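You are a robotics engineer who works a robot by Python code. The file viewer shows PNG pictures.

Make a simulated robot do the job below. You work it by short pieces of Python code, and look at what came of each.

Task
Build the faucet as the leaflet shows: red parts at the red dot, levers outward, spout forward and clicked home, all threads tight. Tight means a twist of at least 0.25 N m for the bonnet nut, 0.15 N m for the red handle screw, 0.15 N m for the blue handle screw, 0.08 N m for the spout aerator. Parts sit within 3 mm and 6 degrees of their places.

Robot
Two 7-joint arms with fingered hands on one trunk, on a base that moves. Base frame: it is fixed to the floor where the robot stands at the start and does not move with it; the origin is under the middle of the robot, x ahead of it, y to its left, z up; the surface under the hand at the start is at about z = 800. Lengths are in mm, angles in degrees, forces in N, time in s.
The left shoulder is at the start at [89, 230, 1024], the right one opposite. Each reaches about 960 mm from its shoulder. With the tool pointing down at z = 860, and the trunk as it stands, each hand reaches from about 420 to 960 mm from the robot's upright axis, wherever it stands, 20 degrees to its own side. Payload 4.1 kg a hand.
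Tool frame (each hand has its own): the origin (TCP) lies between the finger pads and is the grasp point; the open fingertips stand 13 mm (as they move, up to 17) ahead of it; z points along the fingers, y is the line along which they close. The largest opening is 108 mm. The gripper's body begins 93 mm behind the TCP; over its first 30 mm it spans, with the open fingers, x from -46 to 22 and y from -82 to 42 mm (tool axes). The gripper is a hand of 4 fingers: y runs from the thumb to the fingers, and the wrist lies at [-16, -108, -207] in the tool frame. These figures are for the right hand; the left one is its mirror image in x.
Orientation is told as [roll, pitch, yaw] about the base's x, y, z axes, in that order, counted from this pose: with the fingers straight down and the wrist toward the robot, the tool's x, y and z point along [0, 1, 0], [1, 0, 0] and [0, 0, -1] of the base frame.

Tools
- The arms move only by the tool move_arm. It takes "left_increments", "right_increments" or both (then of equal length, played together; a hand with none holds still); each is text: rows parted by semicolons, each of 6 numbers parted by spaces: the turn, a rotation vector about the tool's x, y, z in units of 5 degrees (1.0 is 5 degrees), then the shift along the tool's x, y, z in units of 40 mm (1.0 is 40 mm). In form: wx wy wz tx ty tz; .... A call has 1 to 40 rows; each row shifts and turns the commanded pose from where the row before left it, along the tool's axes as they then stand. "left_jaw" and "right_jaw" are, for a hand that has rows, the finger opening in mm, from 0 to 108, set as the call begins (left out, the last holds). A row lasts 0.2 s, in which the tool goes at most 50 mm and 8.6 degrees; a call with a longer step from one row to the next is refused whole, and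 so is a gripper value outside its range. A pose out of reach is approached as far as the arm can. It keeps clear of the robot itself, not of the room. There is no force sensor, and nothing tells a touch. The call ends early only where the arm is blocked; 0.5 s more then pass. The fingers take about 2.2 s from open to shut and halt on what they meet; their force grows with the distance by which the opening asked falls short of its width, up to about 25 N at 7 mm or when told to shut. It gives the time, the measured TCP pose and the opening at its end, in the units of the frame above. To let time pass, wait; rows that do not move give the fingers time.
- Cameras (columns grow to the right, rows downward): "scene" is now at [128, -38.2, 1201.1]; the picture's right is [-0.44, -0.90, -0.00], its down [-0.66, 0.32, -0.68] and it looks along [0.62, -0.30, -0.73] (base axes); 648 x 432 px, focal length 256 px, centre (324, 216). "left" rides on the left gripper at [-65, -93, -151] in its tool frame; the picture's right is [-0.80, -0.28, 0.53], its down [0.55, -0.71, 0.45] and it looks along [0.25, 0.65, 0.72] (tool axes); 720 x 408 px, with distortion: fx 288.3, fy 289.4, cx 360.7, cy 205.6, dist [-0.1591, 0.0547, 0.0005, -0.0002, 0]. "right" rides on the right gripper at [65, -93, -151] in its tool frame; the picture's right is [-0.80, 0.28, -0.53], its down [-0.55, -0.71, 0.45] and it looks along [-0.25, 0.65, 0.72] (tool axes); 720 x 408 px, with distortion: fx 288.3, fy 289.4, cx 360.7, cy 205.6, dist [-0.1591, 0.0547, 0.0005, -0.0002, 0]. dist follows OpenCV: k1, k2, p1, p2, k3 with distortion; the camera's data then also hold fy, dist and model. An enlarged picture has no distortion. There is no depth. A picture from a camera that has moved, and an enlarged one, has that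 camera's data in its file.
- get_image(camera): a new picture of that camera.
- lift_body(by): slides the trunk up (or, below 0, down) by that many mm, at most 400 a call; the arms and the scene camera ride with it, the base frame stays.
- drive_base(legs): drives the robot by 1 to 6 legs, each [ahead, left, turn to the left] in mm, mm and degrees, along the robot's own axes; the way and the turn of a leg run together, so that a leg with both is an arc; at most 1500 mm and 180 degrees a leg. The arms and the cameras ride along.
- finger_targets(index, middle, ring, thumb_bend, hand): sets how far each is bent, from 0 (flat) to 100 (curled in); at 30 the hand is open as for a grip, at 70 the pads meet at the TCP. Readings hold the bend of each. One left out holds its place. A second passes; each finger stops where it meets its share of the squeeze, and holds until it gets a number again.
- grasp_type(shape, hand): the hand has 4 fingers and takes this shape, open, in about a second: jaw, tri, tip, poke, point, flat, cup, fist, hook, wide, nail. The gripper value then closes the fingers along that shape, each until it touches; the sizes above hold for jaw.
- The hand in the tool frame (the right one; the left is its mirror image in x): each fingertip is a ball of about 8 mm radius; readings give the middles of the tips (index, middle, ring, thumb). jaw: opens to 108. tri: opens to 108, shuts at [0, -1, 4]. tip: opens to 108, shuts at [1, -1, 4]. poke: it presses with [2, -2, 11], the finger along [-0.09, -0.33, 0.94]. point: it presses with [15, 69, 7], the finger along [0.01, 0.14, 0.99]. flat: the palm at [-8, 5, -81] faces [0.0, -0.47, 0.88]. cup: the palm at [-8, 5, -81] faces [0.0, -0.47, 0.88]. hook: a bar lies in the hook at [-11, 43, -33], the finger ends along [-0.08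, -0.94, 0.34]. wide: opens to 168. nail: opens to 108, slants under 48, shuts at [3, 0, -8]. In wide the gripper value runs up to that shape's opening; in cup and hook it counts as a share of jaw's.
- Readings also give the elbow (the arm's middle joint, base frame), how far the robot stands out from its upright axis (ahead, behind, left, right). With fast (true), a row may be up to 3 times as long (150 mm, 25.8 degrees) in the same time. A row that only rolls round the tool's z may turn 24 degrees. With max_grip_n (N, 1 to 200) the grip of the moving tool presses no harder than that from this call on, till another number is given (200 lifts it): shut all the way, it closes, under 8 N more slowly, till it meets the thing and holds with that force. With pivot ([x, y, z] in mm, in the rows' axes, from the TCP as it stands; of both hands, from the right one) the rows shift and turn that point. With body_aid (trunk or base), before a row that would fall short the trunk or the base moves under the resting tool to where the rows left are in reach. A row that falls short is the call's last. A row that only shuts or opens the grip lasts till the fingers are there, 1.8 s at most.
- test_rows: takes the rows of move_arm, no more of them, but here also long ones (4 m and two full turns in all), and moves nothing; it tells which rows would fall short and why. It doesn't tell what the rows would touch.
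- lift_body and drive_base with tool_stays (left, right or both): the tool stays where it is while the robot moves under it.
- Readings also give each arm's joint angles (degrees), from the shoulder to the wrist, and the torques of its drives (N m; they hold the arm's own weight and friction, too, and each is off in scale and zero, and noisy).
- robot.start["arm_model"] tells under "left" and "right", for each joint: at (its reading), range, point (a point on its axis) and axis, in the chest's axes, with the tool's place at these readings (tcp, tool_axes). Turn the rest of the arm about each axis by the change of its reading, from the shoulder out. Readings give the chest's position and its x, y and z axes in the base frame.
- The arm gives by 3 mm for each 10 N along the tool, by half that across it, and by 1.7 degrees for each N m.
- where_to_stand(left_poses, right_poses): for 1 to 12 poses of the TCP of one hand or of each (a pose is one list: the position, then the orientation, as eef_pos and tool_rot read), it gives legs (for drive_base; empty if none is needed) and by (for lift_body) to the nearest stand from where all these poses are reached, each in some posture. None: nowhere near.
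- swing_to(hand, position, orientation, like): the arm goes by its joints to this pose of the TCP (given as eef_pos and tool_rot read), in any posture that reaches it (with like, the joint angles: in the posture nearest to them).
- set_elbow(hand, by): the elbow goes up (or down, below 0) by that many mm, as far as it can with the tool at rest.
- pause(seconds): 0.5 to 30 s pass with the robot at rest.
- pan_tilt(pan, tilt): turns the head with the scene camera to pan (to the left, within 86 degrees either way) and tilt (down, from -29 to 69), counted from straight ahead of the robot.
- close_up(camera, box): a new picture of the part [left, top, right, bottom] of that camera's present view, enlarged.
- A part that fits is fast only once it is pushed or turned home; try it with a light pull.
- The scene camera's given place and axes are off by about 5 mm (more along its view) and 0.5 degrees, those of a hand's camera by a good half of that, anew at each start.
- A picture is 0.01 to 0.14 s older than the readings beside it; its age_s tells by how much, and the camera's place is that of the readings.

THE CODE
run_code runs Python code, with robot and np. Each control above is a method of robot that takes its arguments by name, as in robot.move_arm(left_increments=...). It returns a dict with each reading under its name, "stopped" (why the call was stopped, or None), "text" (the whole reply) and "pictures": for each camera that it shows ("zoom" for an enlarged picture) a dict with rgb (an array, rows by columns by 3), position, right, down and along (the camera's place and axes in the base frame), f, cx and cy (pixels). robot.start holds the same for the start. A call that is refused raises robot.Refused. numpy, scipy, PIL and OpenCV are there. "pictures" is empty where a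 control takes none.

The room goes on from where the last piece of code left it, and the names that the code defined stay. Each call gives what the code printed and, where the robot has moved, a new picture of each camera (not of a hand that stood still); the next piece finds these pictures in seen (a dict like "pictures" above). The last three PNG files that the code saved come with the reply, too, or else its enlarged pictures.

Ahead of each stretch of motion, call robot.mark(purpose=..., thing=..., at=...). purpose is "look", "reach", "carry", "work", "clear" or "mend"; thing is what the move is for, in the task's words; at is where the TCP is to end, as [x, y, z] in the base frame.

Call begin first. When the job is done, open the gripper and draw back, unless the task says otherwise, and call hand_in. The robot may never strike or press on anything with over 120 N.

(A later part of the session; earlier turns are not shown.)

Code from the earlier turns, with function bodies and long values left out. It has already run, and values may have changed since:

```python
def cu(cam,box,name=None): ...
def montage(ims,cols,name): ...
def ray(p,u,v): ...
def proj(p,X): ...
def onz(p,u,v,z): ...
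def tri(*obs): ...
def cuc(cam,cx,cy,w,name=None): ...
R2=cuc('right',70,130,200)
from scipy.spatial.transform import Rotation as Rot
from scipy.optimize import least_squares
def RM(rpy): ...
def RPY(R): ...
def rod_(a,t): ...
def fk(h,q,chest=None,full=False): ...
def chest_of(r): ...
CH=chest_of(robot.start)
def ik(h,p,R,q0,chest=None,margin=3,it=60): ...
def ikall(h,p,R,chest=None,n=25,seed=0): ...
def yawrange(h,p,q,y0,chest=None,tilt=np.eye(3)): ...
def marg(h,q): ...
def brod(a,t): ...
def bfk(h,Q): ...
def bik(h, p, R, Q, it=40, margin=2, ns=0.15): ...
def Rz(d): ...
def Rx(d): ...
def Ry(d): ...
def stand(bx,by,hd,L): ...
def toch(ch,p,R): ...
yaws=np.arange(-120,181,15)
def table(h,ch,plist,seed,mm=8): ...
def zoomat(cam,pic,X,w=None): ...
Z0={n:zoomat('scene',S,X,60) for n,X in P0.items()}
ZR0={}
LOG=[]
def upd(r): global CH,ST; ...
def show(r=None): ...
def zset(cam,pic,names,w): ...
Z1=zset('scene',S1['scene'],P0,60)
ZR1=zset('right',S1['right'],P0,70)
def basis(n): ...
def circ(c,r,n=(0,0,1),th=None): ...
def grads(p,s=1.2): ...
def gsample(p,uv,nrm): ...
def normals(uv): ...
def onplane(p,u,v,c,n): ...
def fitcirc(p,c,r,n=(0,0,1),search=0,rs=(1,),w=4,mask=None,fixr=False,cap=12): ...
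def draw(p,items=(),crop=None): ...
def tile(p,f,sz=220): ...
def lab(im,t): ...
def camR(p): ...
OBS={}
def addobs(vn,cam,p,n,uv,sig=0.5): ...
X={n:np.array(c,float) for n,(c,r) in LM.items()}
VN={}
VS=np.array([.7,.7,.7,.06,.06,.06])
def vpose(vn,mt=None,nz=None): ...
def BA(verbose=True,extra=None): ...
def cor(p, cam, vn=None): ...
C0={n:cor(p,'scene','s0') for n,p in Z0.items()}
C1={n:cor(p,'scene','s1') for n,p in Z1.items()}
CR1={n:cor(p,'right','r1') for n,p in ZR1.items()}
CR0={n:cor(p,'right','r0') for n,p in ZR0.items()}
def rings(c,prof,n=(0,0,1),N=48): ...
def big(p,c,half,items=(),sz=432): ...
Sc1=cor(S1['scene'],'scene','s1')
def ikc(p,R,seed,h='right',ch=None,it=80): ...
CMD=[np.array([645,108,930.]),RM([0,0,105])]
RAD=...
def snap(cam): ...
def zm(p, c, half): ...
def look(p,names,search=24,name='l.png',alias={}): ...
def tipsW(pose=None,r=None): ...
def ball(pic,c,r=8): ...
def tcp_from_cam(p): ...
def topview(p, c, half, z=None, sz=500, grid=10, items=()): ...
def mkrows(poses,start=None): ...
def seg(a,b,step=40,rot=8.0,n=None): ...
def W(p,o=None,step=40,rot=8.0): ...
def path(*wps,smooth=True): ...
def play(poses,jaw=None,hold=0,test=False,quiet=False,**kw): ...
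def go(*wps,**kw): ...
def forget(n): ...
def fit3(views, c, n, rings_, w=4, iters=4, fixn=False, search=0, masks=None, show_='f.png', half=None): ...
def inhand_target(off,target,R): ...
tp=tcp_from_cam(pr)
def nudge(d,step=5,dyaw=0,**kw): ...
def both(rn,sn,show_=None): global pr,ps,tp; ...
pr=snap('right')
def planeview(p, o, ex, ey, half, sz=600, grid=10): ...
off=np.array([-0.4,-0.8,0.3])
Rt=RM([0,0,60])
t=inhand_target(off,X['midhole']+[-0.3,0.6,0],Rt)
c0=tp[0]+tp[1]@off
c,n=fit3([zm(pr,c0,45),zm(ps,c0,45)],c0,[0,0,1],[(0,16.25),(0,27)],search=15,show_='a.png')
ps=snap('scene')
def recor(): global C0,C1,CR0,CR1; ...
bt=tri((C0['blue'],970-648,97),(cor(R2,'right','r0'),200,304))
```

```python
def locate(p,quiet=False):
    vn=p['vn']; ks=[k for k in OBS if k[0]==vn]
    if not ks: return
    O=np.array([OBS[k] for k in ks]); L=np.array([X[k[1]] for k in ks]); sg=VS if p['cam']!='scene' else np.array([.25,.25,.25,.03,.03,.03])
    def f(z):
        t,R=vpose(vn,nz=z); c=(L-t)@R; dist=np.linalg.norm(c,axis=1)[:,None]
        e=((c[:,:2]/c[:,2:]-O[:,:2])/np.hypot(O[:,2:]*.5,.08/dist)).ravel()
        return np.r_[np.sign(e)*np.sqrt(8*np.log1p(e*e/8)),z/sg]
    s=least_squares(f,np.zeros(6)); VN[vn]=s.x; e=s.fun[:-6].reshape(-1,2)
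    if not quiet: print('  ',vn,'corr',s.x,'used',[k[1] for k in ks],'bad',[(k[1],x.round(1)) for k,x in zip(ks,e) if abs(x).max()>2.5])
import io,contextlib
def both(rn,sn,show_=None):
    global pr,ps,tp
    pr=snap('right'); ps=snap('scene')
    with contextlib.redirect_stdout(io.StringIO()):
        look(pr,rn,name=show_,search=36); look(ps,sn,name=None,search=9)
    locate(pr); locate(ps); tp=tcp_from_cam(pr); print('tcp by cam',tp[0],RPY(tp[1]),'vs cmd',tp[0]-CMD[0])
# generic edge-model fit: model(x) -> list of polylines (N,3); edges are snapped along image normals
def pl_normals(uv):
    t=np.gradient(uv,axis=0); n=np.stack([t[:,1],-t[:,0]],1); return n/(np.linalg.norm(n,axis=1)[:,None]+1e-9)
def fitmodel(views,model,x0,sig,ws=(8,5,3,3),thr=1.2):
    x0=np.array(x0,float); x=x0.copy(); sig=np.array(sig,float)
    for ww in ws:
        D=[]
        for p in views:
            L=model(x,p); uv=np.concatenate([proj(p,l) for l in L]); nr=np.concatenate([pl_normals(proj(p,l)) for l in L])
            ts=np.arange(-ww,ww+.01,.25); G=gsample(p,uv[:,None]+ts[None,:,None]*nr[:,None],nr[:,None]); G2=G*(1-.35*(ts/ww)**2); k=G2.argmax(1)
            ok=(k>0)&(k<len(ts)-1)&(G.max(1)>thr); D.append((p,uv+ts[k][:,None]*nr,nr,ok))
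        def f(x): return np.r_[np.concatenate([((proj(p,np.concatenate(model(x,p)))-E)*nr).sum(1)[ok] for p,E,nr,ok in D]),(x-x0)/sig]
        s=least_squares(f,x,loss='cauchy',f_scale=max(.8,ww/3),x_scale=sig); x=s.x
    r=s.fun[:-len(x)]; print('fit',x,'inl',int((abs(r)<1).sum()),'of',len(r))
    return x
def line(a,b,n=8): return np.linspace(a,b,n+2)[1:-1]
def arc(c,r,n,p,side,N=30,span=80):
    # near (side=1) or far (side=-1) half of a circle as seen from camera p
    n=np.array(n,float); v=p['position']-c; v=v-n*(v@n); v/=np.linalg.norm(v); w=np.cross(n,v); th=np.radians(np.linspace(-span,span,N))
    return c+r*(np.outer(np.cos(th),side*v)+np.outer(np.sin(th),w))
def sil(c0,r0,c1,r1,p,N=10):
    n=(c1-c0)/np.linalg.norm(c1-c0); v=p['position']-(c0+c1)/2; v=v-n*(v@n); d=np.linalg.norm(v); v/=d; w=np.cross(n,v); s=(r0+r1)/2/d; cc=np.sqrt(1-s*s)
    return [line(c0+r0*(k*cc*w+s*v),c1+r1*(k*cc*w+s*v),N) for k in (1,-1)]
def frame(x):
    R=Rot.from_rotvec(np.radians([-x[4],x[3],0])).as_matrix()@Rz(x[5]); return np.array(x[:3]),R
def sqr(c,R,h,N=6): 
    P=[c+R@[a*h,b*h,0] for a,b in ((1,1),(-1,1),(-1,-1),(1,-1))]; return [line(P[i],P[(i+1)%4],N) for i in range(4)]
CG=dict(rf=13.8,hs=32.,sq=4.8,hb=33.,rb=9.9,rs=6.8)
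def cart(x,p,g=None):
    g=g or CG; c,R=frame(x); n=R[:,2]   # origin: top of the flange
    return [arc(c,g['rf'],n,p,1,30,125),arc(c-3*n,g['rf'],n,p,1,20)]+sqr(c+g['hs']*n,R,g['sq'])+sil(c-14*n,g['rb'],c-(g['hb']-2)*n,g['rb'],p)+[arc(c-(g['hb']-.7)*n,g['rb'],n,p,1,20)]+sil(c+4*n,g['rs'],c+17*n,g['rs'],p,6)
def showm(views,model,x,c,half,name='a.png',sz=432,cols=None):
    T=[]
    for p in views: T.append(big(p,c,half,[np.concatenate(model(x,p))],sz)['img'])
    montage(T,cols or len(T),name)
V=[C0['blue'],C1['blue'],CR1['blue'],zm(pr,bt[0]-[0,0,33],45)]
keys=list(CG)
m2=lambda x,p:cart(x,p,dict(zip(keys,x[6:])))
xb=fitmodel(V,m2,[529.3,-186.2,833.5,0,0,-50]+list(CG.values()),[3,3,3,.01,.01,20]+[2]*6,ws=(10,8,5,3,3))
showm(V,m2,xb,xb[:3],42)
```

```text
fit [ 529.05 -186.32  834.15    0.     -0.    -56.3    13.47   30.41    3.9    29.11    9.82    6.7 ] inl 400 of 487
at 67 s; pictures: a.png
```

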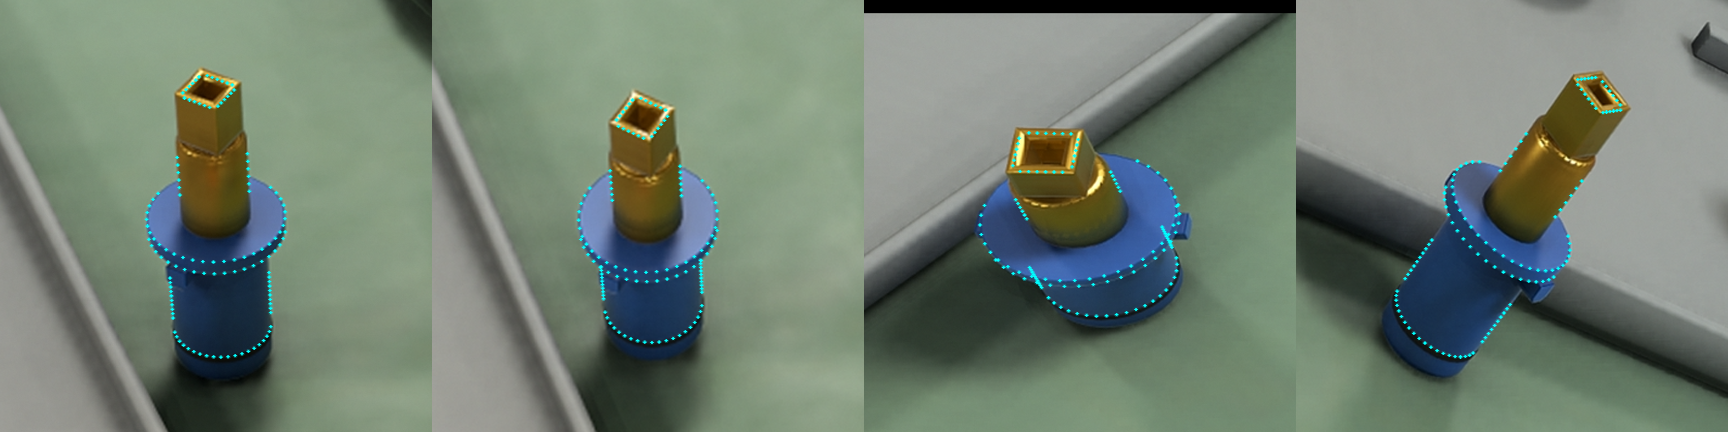

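```python
CG.update(rf=13.5,hs=31.3,sq=4.75,hb=33.3,rb=9.8,rs=6.7)
def cart(x,p,g=None):
    g=g or CG; c,R=frame(x); n=R[:,2]
    return [arc(c,g['rf'],n,p,1,30,125),arc(c-3*n,g['rf'],n,p,1,20)]+sqr(c+g['hs']*n,R,g['sq'])+sil(c-16*n,g['rb'],c-(g['hb']-6)*n,g['rb'],p)+sil(c+9*n,g['rs'],c+17*n,g['rs'],p,6)
def lugs(x,r=14.3,w=2,z0=-3,z1=-7.5):
    c,R=frame(x); out=[]
    for s in (1,-1):
        P=[c+R@[s*r,a*w,z] for a,z in ((1,z0),(-1,z0),(-1,z1),(1,z1))]; out+=[line(P[i],P[(i+1)%4],3) for i in range(4)]
    return out
xb=fitmodel(V,cart,xb[:6],[3,3,3,.01,.01,20],ws=(3,3))
T=[big(p,xb[:3],22,[np.concatenate(lugs(xb))])['img'] for p in V]
T+=[topview(p,xb[:3]+[0,0,31.3],10,sz=432,grid=5,items=sqr(xb[:3],Rz(xb[5]),4.75)) for p in V[1:3]]
zb=zm(pr,X['bluehole'],22); zr=cor(ZR0['redpost'],'right','r0')
T+=[topview(zb,X['bluehole'],18,sz=432,grid=5),topview(zr,X['redhole'],18,sz=432,grid=5)]
montage(T,4,'a.png')
DA=np.degrees(np.arctan2(*(X['redhole']-X['bluehole'])[[1,0]])); print(DA)
```

```text
fit [ 529.06 -186.31  834.11    0.     -0.    -57.4 ] inl 328 of 414
5.68560582005988
at 67 s; pictures: a.png
```

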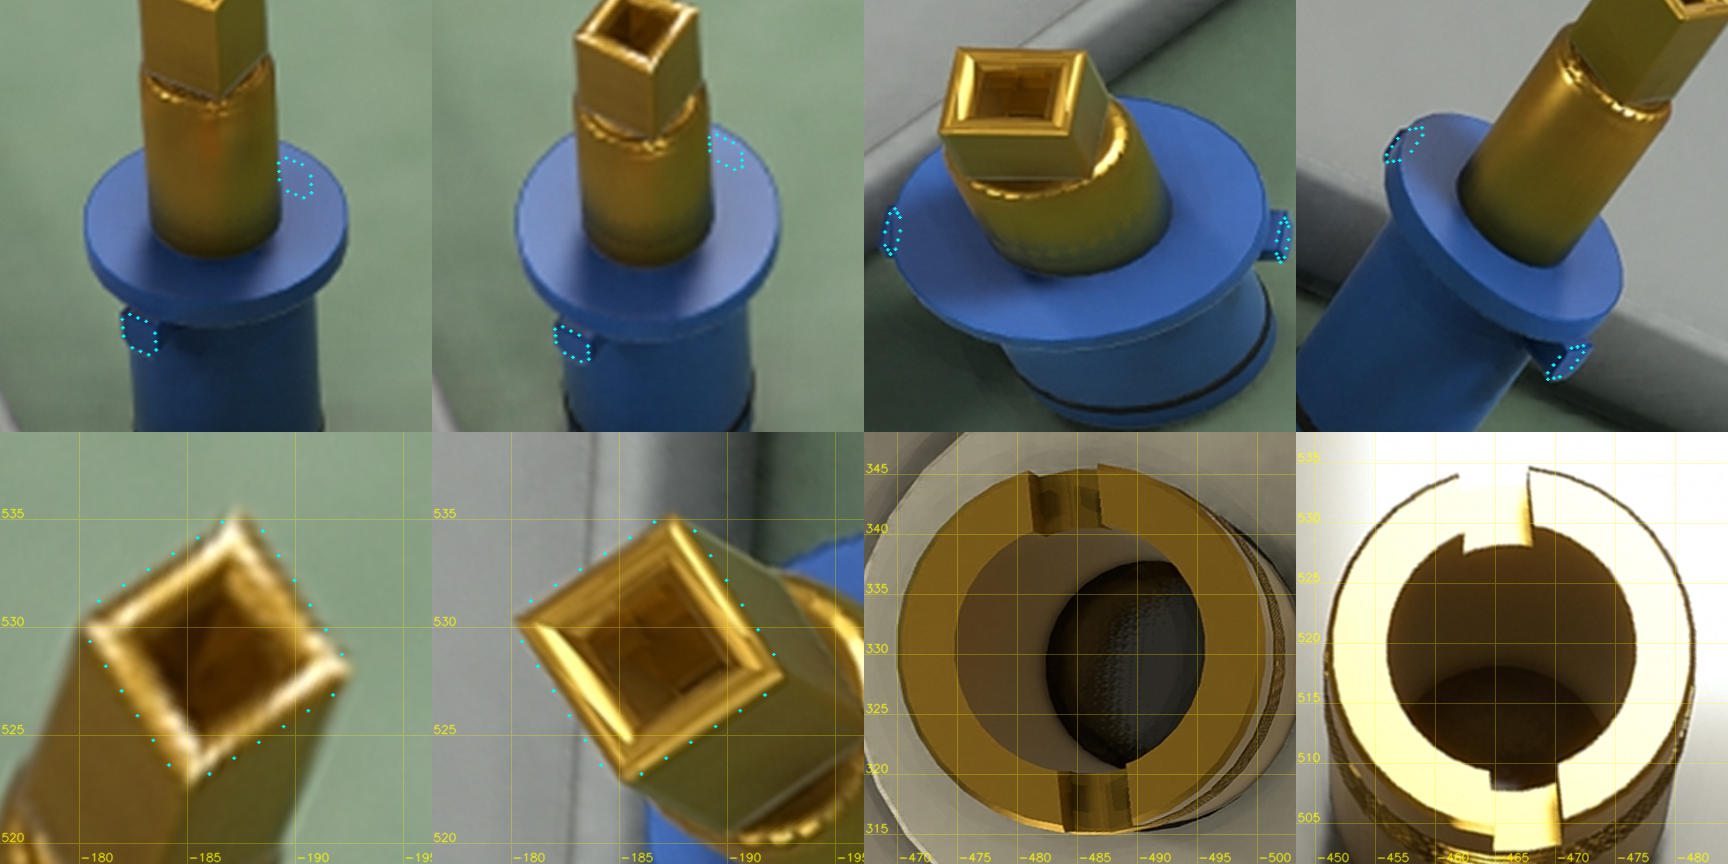

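```python
CG.update(sq=4.5)
xb=fitmodel(V,cart,np.r_[xb[:5],-55.5],[3,3,3,.01,.01,20],ws=(2,2))
rt=tri((C0['red'],258,91),(C1['red'],1007-720,1003-864)); print(rt)
Vr=[C0['red'],C1['red']]
xr=fitmodel(Vr,cart,np.r_[rt[0]-[0,0,31.3],0,0,-10],[3,3,3,.01,.01,20],ws=(8,5,3,2))
T=[big(p,xr[:3],25,[np.concatenate(lugs(xr)+cart(xr,p))])['img'] for p in Vr]
T+=[topview(p,xr[:3]+[0,0,31.3],10,sz=432,grid=5,items=sqr(xr[:3],Rz(xr[5]),4.5)) for p in Vr]
montage(T,4,'a.png')
Q,ok,E=table('right',CH,[xb[:3]+[0,0,15],xr[:3]+[0,0,15],X['redhole']+[0,0,30],X['bluehole']+[0,0,30]],ST['right_joint angles'])
print(yaws)
for o in ok: print(''.join('   # ' if x else '   . ' for x in o))
```

```text
fit [ 529.06 -186.3   834.13    0.     -0.    -56.35] inl 367 of 417
(array([431.41,  11.83, 867.99]), [0.24186409308300463, 0.24186409308298673])
fit [429.56  11.88 839.05  -0.     0.   -13.97] inl 186 of 211
[-120 -105  -90  -75  -60  -45  -30  -15    0   15   30   45   60   75   90  105  120  135  150  165  180]
   #    .    .    .    #    #    #    #    #    #    #    #    #    #    #    #    #    #    #    #    # 
   #    .    .    .    .    .    .    #    .    .    .    .    #    #    #    #    #    #    #    #    # 
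   #    .    .    .    .    #    #    .    .    .    #    #    #    #    #    #    #    #    #    #    # 
   #    .    .    .    .    .    .    .    #    #    #    #    #    #    #    #    #    #    #    #    #
at 67 s; pictures: a.png
```

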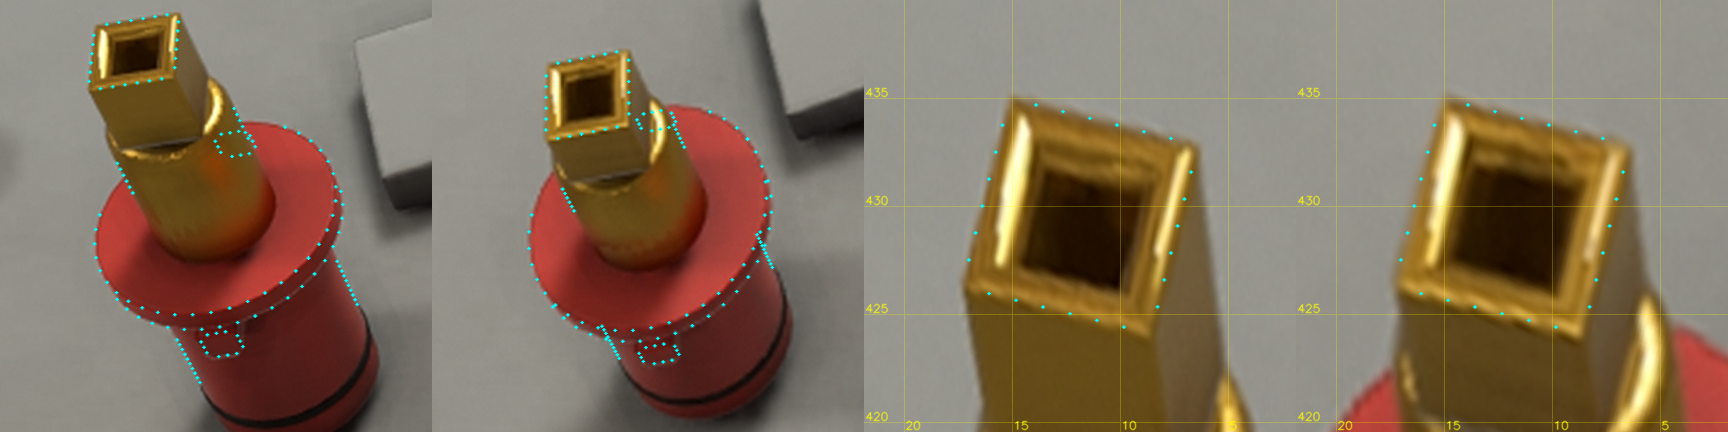

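```python
robot.mark(purpose='reach',thing='blue cartridge',at=[529,-186,850])
upd(robot.grasp_type(shape='tri',hand='right'))
t=xb[:3]+[0.3,0.7,0]
P_=path(W([500,-260,915],50,step=40),W([t[0],t[1],900],48,step=30),W([t[0],t[1],872],48,step=14))
play(P_,test=True)
play(P_,jaw=42)
both(['bell1','bell2','nut1','nut2'],['nut1','nut2','reddot','bell1','bell2'])
Vv=[zm(pr,xb[:3],45),zm(ps,xb[:3],45)]
x=fitmodel(Vv,cart,xb,[3,3,3,.01,.01,20],ws=(8,5,3,2)); showm(Vv,cart,x,x[:3],45)
```

```text
every row is in reach
right fingertips at the last pose, as now bent (base frame): [[564.0, -135.0, 867.0], [573.0, -151.0, 866.0], [544.0, -210.0, 931.0], [495.0, -235.0, 869.0]]
t 70.6 pos [529.5, -184.4, 870.5] rot [0.1, 0.2, 47.9] open 43.2 stop None
  q [107.5, 59.9, -147.2, 114.3, -49.6, -9.7, 153.7] elbow [379.1, -446.9, 1350.4] chest [6.0, -0.5, 1190.8]
  tips [[8.3, 28.1, 3.5], [-9.6, 29.2, 3.9], [-26.8, -8.3, -58.7], [-2.8, -28.6, 3.3]] bend [55.0, 54.0, 95.0, 53.0] tq [16.77, 0.65, 5.85, -2.28, 0.42, -0.53, -0.01]
  cmd [ 529.36 -185.6   872.  ] [ 0.  0. 48.] dev [ 0.14  1.2  -1.5 ]
   r45 corr [-0.51  0.64  0.87 -0.03  0.01  0.08] used ['bell1', 'bell2', 'nut2'] bad []
   s46 corr [ 0.05 -0.04 -0.11 -0.    0.01  0.01] used ['nut1', 'nut2', 'reddot', 'bell1', 'bell2'] bad []
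tcp by cam [ 528.58 -184.65  871.03] [ 0.19  0.14 47.86] vs cmd [-0.78  0.95 -0.97]
fit [ 527.41 -185.29  837.2     0.     -0.    -47.28] inl 21 of 29
at 71 s; pictures: scene, right, a.png
```

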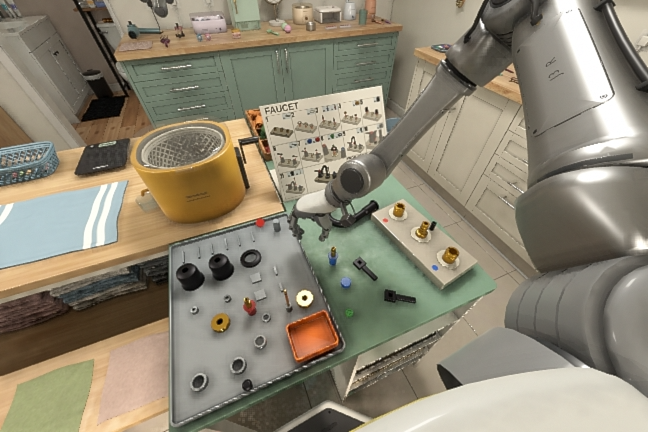

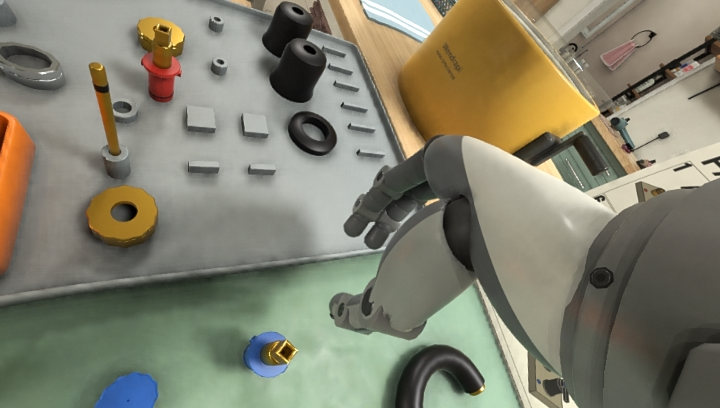

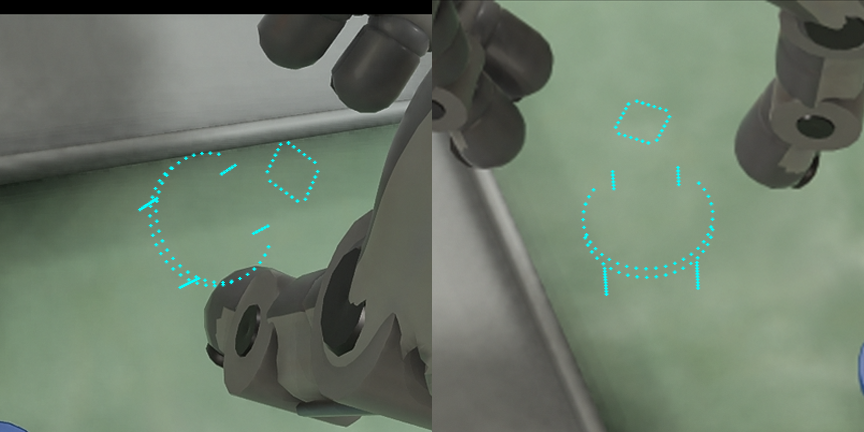

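```python
both(['bell1','bell2','nut1','nut2'],['nut1','nut2','reddot','bell1','bell2'])
cr=cor(pr,'right',pr['vn']); cs=cor(ps,'scene',ps['vn'])
bt=tri((cr,286,351),(cs,333,248)); print(bt)
Vv=[zm(pr,bt[0]-[0,0,31],45),zm(ps,bt[0]-[0,0,31],45)]
montage([v['rgb'] for v in Vv],2,'a.png')
montage([draw(cs,[xb[:3]]),Sc1['rgb']],2,'b.png')
print(LOG[-1]['time_s'],LOG[-2]['time_s'],LOG[-2]['right_fingertips'],LOG[-2]['right_eef_pos'])
```

```text
r47 corr [-0.51  0.64  0.86 -0.03  0.01  0.08] used ['bell1', 'bell2', 'nut2'] bad []
   s48 corr [ 0.05 -0.04 -0.11 -0.    0.01  0.01] used ['nut1', 'nut2', 'reddot', 'bell1', 'bell2'] bad []
tcp by cam [ 528.57 -184.65  871.03] [ 0.19  0.14 47.86] vs cmd [-0.78  0.95 -0.97]
(array([ 469.95, -219.98,  867.64]), [0.6341300092324379, 0.6341300092323477])
70.6 67.5 [[9.9, 61.1, 4.1], [-8.0, 55.6, 5.3], [-26.2, -8.2, -60.7], [-6.8, -59.6, 2.3]] [424.6, -475.5, 911.8]
at 71 s; pictures: a.png, b.png
```

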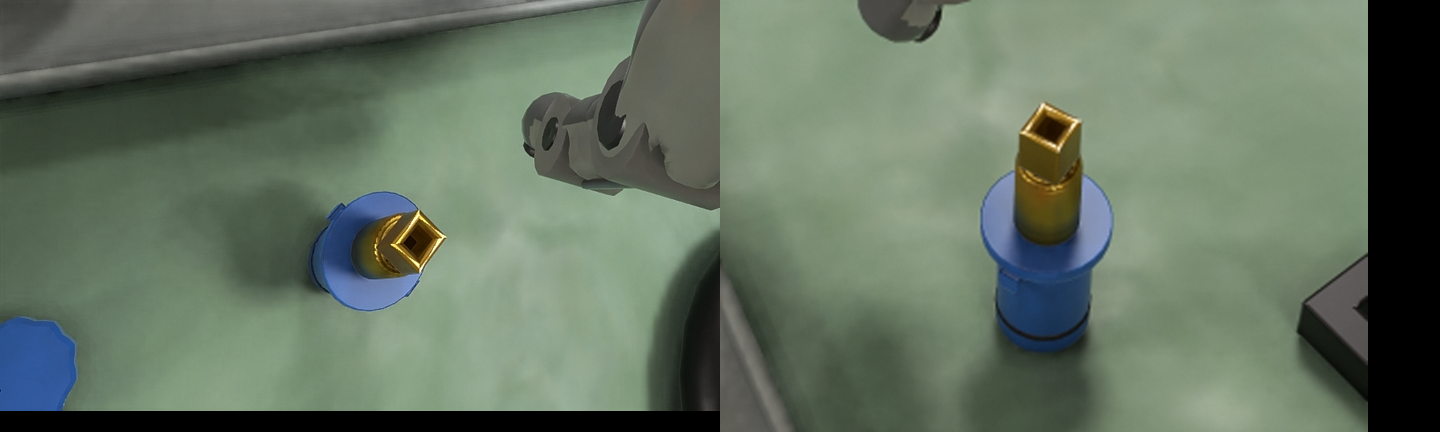

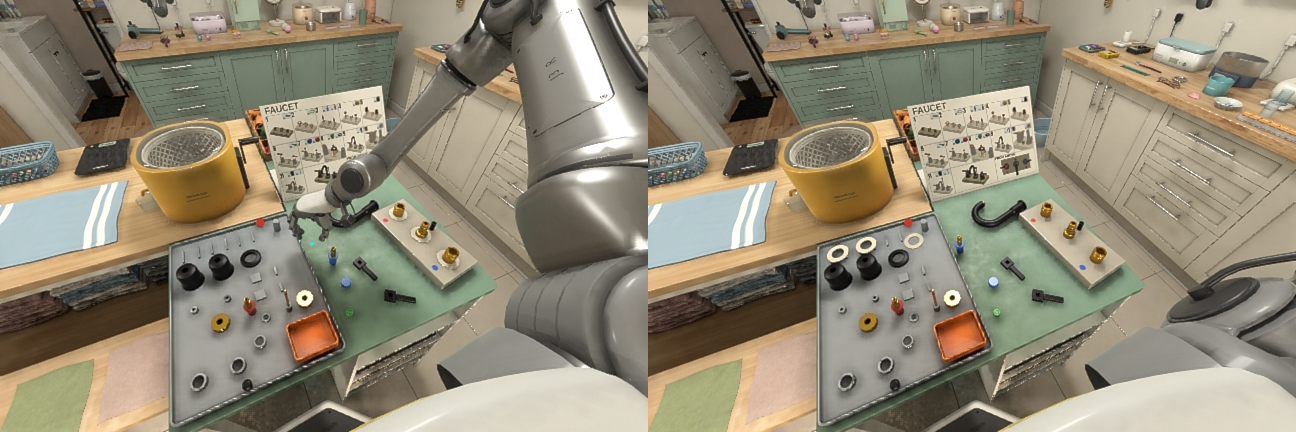

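```python
xb=fitmodel(Vv,cart,np.r_[bt[0][:2],834.13,0,0,-60],[3,3,.3,.01,.01,20],ws=(14,8,5,3,2))
T=[big(p,xb[:3],35,[np.concatenate(lugs(xb)+cart(xb,p))])['img'] for p in Vv]
Vr=[C0['red'],C1['red'],zm(pr,xr[:3],45),zm(ps,xr[:3],45)]
xr=fitmodel(Vr,cart,np.r_[431,11.8,837.1,0,0,-14],[3,3,3,.01,.01,20],ws=(5,3,2))
T+=[big(p,xr[:3],35,[np.concatenate(lugs(xr)+cart(xr,p))])['img'] for p in Vr[2:]]
montage(T,4,'a.png')
rodtop=tri((C0['rod'],936-648,42),(cr,96,66)); print('rod',rodtop)
t=xb[:3]
P_=path(W([CMD[0][0]-8,CMD[0][1]-5,890],50,step=20),W([t[0],t[1],888],58,step=20),W([t[0],t[1],850],58,step=14),W([t[0],t[1],925],58,step=40),W([331,-485,925],124,step=40),W([331,-485,885],124,step=40))
play(P_,test=True)
```

```text
fit [ 470.7  -220.99  834.44    0.      0.    -55.23] inl 161 of 200
fit [429.69  11.9  838.85   0.     0.   -14.18] inl 357 of 418
rod (array([397.53, -68.8 , 898.04]), [0.10563339942332478, 0.10563339942326921])
every row is in reach
right fingertips at the last pose, as now bent (base frame): [[308.0, -467.0, 880.0], [323.0, -456.0, 880.0], [358.0, -477.0, 943.0], [349.0, -508.0, 881.0]]
at 71 s; pictures: scene, a.png
```

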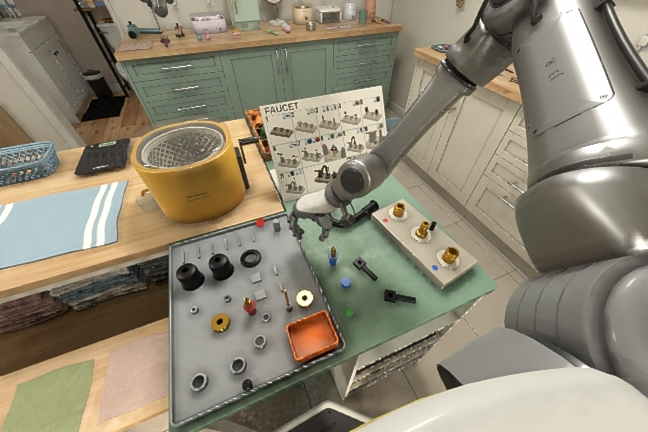

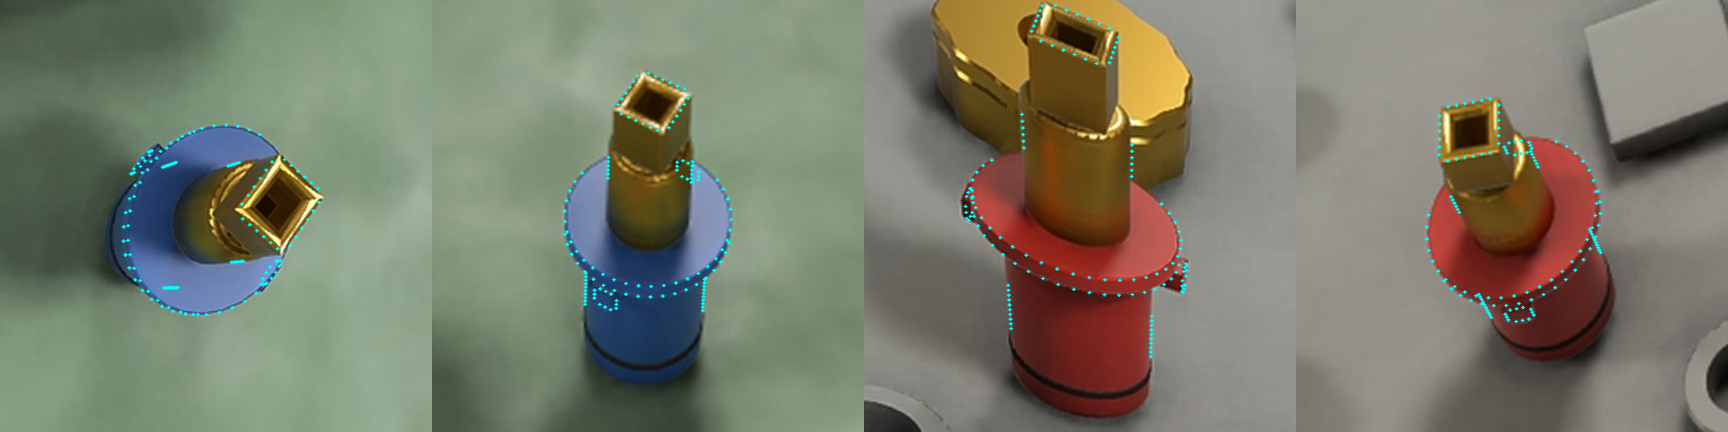

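```python
robot.mark(purpose='reach',thing='blue cartridge',at=[471,-221,850])
t=xb[:3]+[0.6,-0.3,0]
go(W([CMD[0][0]-8,CMD[0][1]-5,891],50,step=22),W([t[0],t[1],889],58,step=20),W([t[0],t[1],866],58,step=12))
both(['bell1','bell2','nut1','nut2'],['nut1','nut2','reddot','bell1','bell2'])
Vv=[zm(pr,xb[:3],45),zm(ps,xb[:3],45)]
x=fitmodel(Vv,cart,xb,[3,3,.3,.01,.01,20],ws=(8,5,3,2)); showm(Vv,cart,x,x[:3],45); print(tp[1].T@(x[:3]-tp[0]))
```

```text
t 72.3 pos [471.8, -222.4, 866.6] rot [0.0, -0.2, 57.9] open 43.2 stop None
  q [98.3, 74.2, -138.1, 118.9, -58.4, -0.3, 141.5] elbow [316.6, -523.3, 1316.6] chest [4.9, -1.2, 1192.6]
  tips [[8.3, 28.1, 3.5], [-9.6, 29.2, 3.9], [-26.8, -8.3, -58.7], [-2.8, -28.6, 3.3]] bend [55.0, 54.0, 95.0, 53.0] tq [14.52, 1.39, 6.21, -1.0, 0.55, -0.61, 0.05]
  cmd [ 471.3  -221.29  866.  ] [ 0.  0. 58.] dev [ 0.5  -1.11  0.6 ]
   r49 corr [-0.21  0.3  -0.92 -0.08 -0.04  0.01] used ['bell1', 'bell2', 'nut1', 'nut2'] bad []
   s50 corr [ 0.06  0.04 -0.05  0.   -0.   -0.  ] used ['nut1', 'nut2', 'reddot', 'bell1', 'bell2'] bad []
tcp by cam [ 471.01 -222.14  865.45] [ 0.14 -0.21 57.94] vs cmd [-0.29 -0.85 -0.55]
fit [ 470.67 -221.12  834.42    0.      0.    -59.69] inl 189 of 208
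[ 0.75  0.57 31.03]
at 72 s; pictures: scene, right, a.png
```

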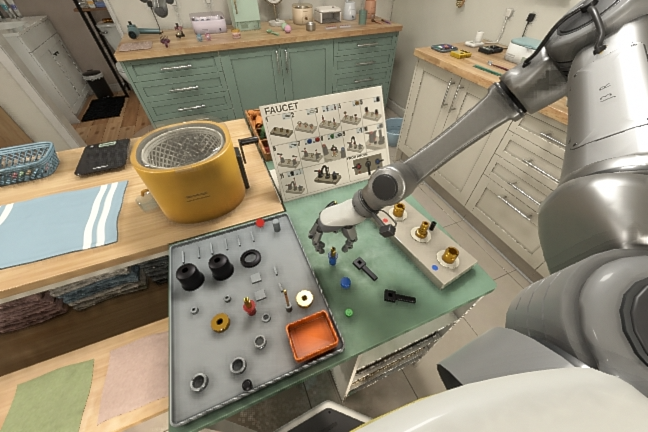

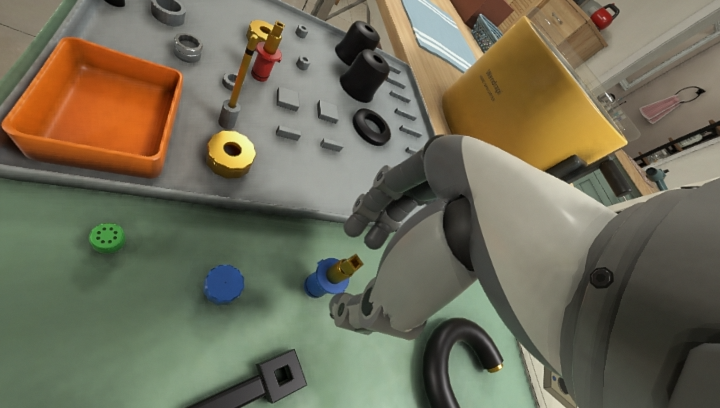

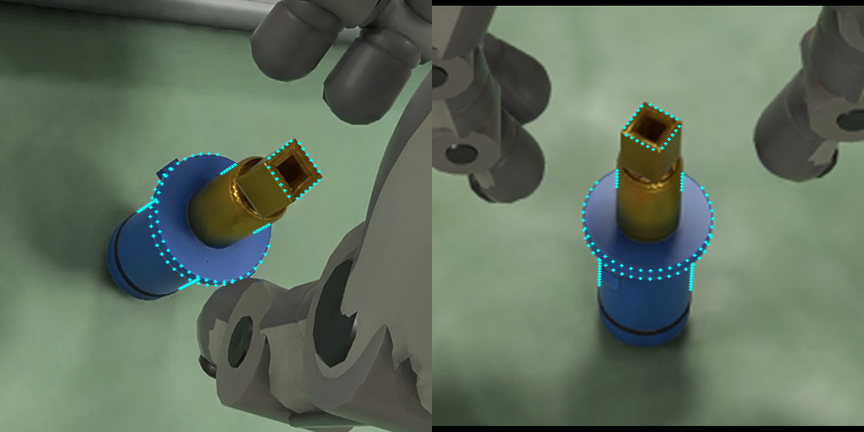

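```python
d=tp[1]@[0.75,-1.0,0]; nudge([d[0],d[1],849.5-tp[0][2]],step=8,quiet=True)
play([],jaw=0,hold=1,max_grip_n=14)
robot.mark(purpose='carry',thing='blue cartridge',at=[331,-485,885])
nudge([0,0,20],step=10)
both(['bell1','bell2','nut1','nut2'],['nut1','nut2','reddot','bell1','bell2'])
x0=x.copy(); x0[2]+=20
Vv=[zm(pr,x0[:3],45),zm(ps,x0[:3],45)]
x=fitmodel(Vv,cart,x0,[3,3,3,3,3,20],ws=(10,8,5,3,2)); showm(Vv,lambda x,p:cart(x,p)+lugs(x),x,x[:3],45,sz=600); print(tp[1].T@(x[:3]-tp[0]))
```

```text
t 75.5 pos [471.5, -221.5, 848.7] rot [0.0, -0.2, 57.9] open 3.9 stop None
  q [95.8, 72.9, -137.8, 118.0, -58.4, -2.2, 140.6] elbow [325.7, -524.0, 1305.4] chest [4.8, -1.0, 1192.5]
  tips [[8.9, 5.0, 4.4], [-8.2, 7.2, 3.7], [-27.0, -8.5, -64.1], [0.2, -13.2, 2.6]] bend [70.0, 70.0, 98.0, 66.0] tq [14.82, 1.1, 6.3, -0.97, 0.58, -0.57, 0.0]
  cmd [ 470.14 -221.73  850.05] [ 0.  0. 58.] dev [ 1.36  0.23 -1.35]
t 76.5 pos [470.5, -221.9, 869.3] rot [0.0, -0.2, 57.9] open 2.0 stop None
  q [99.1, 74.4, -138.8, 119.4, -57.5, -0.4, 140.7] elbow [317.9, -524.4, 1318.3] chest [4.9, -1.0, 1192.5]
  tips [[8.9, 5.6, 5.3], [-8.2, 7.2, 3.7], [-28.4, -4.4, -70.7], [0.2, -13.2, 2.6]] bend [70.0, 70.0, 100.0, 66.0] tq [13.71, 0.68, 6.7, -1.31, 0.63, -0.48, -0.02]
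  cmd [ 470.14 -221.73  870.05] [ 0.  0. 58.] dev [ 0.36 -0.17 -0.75]
   r51 corr [-0.02  0.02 -0.3  -0.03  0.03  0.06] used ['bell1', 'bell2', 'nut1', 'nut2'] bad []
   s52 corr [ 0.    0.01  0.01 -0.   -0.    0.  ] used ['nut1', 'nut2', 'reddot', 'bell1', 'bell2'] bad []
tcp by cam [ 469.73 -221.75  869.16] [ 0.08 -0.21 57.95] vs cmd [-0.4  -0.02 -0.9 ]
fit [ 470.61 -221.36  854.11   -0.96    1.87  -62.77] inl 116 of 169
[-0.56  0.75 15.05]
at 77 s; pictures: scene, right, a.png
```

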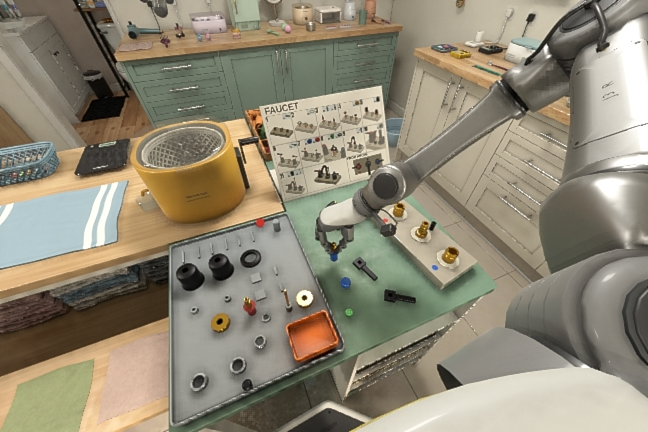

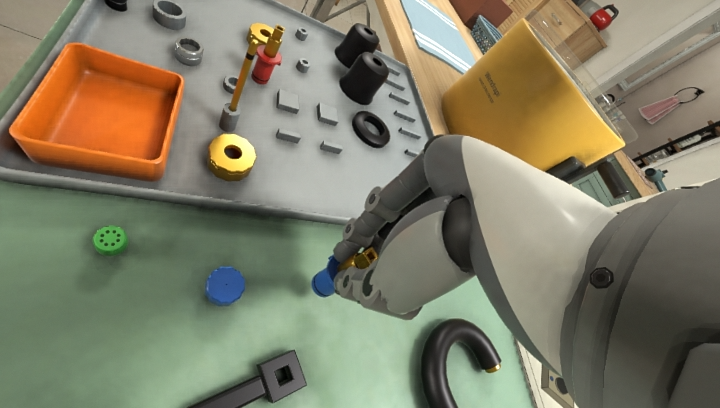

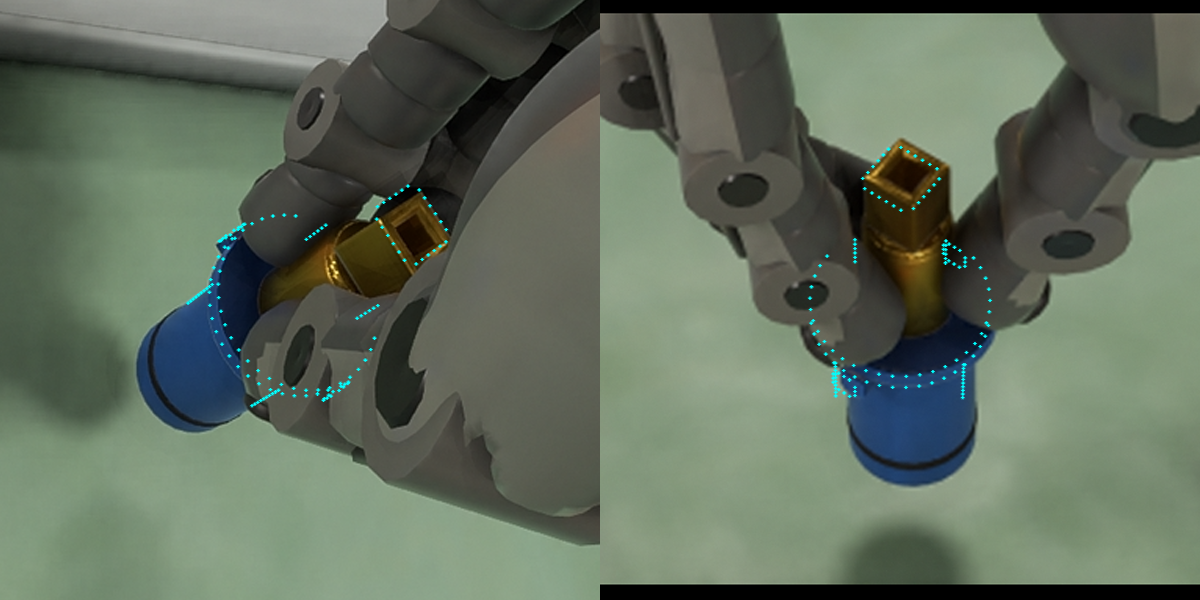

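```python
def body(x,p,g):
    c,R=frame(x); n=R[:,2]
    return [arc(c-g['o1']*n,g['ro'],n,p,1,24,70),arc(c-g['o2']*n,g['ro'],n,p,1,24,70),arc(c-g['hb']*n,g['rc'],n,p,1,24,65)]
xb0=np.array([529.06,-186.3,834.13,0,0,-56.35])
g=fitmodel(V,lambda y,p:body(xb0,p,dict(o1=y[0],o2=y[1],hb=y[2],ro=y[3],rc=y[4])),[28.4,30,35,9.9,9.2],[2,2,2,.3,1],ws=(4,3,2,2))
CG.update(o1=g[0],o2=g[1],hb=g[2],ro=g[3],rc=g[4])
showm(V,lambda x,p:body(x,p,CG),xb0,xb0[:3]-[0,0,25],20)
```

```text
fit [28.11 29.82 34.71 10.02  9.76] inl 277 of 286
at 77 s; pictures: a.png
```

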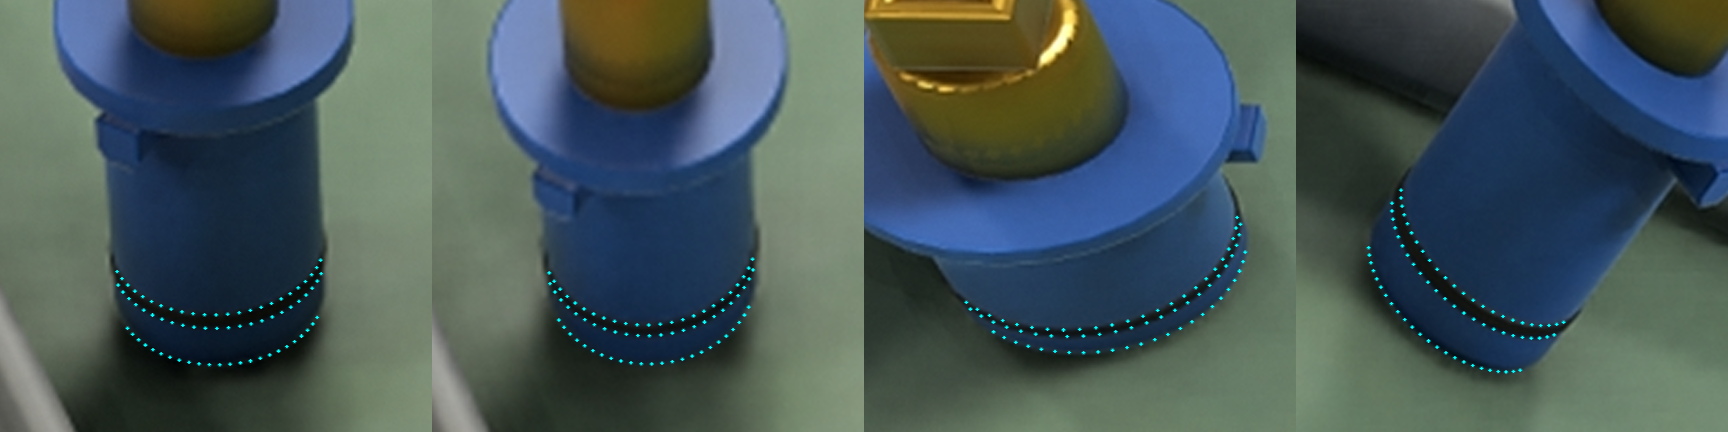

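```python
def showm(views,model,x,c,half,name='a.png',sz=432,cols=None):
    global BG
    BG=[big(p,c,half,[np.concatenate(model(x,p))] if model else [],sz) for p in views]
    montage([b['img'] for b in BG],cols or len(BG),name)
def cartH(x,p):
    g=CG; c,R=frame(x); n=R[:,2]
    return body(x,p,g)+sqr(c+g['hs']*n,R,g['sq'])+sil(c-18*n,g['rb'],c-27*n,g['rb'],p,6)+[arc(c,g['rf'],n,p,1,12,35),arc(c-3*n,g['rf'],n,p,1,12,35)]
showm(Vv,None,x,x[:3],45,sz=600)
top=tri((BG[0],418,229),(BG[1],305,168)); print(top)
x1=np.r_[top[0]-[0,0,31.3],0,0,-60]
x=fitmodel(Vv,cartH,x1,[3,3,3,5,5,20],ws=(12,8,5,3,2)); showm(Vv,lambda x,p:cartH(x,p)+lugs(x),x,x[:3],40,sz=600); print(tp[1].T@(x[:3]-tp[0]))
```

```text
(array([ 470.55, -221.29,  886.35]), [0.3068062377161867, 0.3068062377161983])
fit [ 469.77 -222.53  854.29    1.69    1.65  -64.44] inl 231 of 256
[-0.47 -0.69 14.86]
at 77 s; pictures: a.png
```

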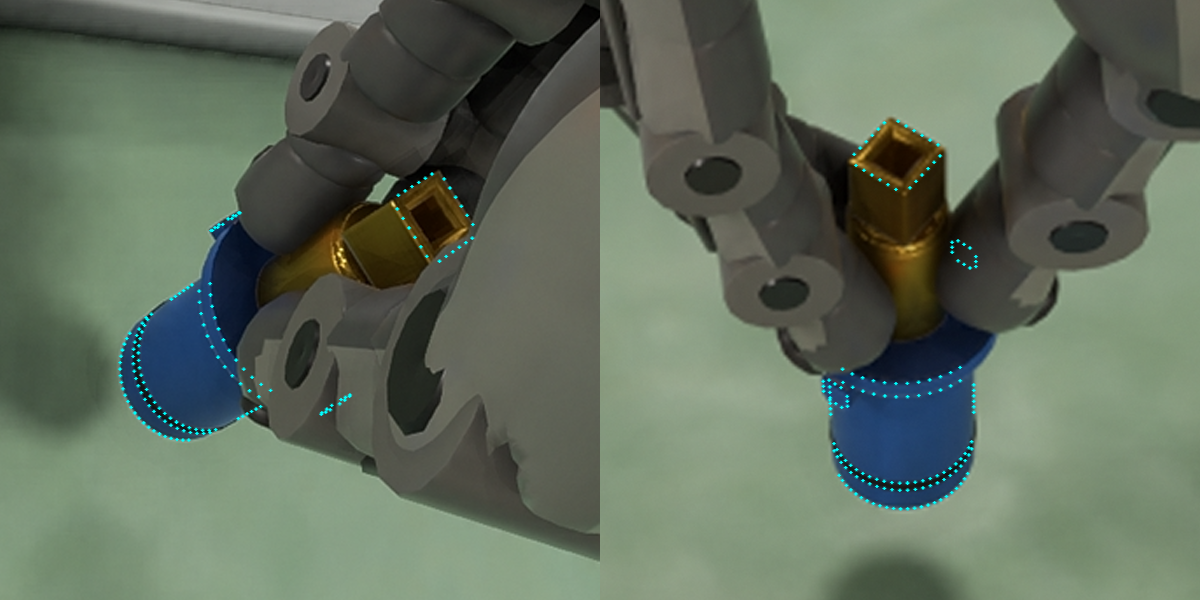

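```python
def retarget(cur,des,base=None):
    # new commanded pose that takes the held part from pose cur to pose des
    (c,R),(c2,R2)=cur,des; p,Rt=base or CMD; D=R2@R.T
    return c2+D@(p-c),D@Rt
def inh(x): 
    c,R=frame(x); return tp[1].T@(c-tp[0]),tp[1].T@R
def x_of(c,R):
    n=R[:,2]; rv=np.cross([0,0,1],n); s=np.linalg.norm(rv); rv=rv/s*np.arctan2(s,n[2]) if s>1e-9 else rv
    Y=Rot.from_rotvec(rv).as_matrix().T@R
    return np.r_[c,np.degrees(rv[1]),-np.degrees(rv[0]),np.degrees(np.arctan2(Y[1,0],Y[0,0]))]
def pred(h): return x_of(tp[0]+tp[1]@h[0],tp[1]@h[1])
H=inh(x)
p_,R_=retarget(frame(x),(X['bluehole']+[0,0,35.6+5],Rz(DA))); print(p_,RPY(R_))
P_=path(W(CMD[0]+[-8,-15,40],62,step=40),W(p_+[12,30,16],Rz(-6)@R_,step=40),W(p_,R_,step=12))
play(P_)
both(['bluedot'],['nut2','reddot','bluedot','midhole','redhole'])
x0=pred(H); Vv=[zm(pr,x0[:3]-[0,0,10],50),zm(ps,x0[:3]-[0,0,10],50)]
x=fitmodel(Vv,cartH,x0,[3,3,3,5,5,20],ws=(10,6,4,3,2)); showm(Vv,lambda x,p:cartH(x,p)+lugs(x),x,x[:3]-[0,0,10],45,sz=600); print(inh(x)[0])
c,R=frame(x); print('bottom to hole',c-35.6*R[:,2]-X['bluehole'])
```

```text
[ 330.18 -485.2   923.41] [ -0.56  -2.29 128.14]
t 79.8 pos [329.6, -485.8, 921.3] rot [-0.8, -2.3, 128.1] open 2.9 stop None
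  q [73.6, 105.7, -109.9, 101.5, -45.4, 78.3, 40.3] elbow [126.9, -605.8, 1298.8] chest [4.2, -2.7, 1191.5]
  tips [[10.2, 6.2, 4.8], [-8.2, 7.2, 3.7], [-28.4, -4.4, -70.7], [0.2, -13.2, 2.6]] bend [70.0, 70.0, 100.0, 66.0] tq [7.74, 5.61, 7.58, -2.55, 1.24, 0.71, 0.05]
  cmd [ 330.18 -485.2   923.41] [ -0.56  -2.29 128.14] dev [-0.58 -0.6  -2.11]
   s54 corr [ 0.01  0.01  0.04 -0.   -0.   -0.  ] used ['nut2', 'reddot', 'bluedot', 'midhole', 'redhole'] bad []
tcp by cam [ 329.64 -484.97  921.38] [ -0.69  -2.38 128.27] vs cmd [-0.54  0.23 -2.03]
fit [ 330.57 -485.82  907.84   -1.39   -0.2     4.65] inl 202 of 238
[-0.04 -1.8  13.48]
bottom to hole [ 0.9  -0.48  5.22]
at 80 s; pictures: scene, right, a.png
```

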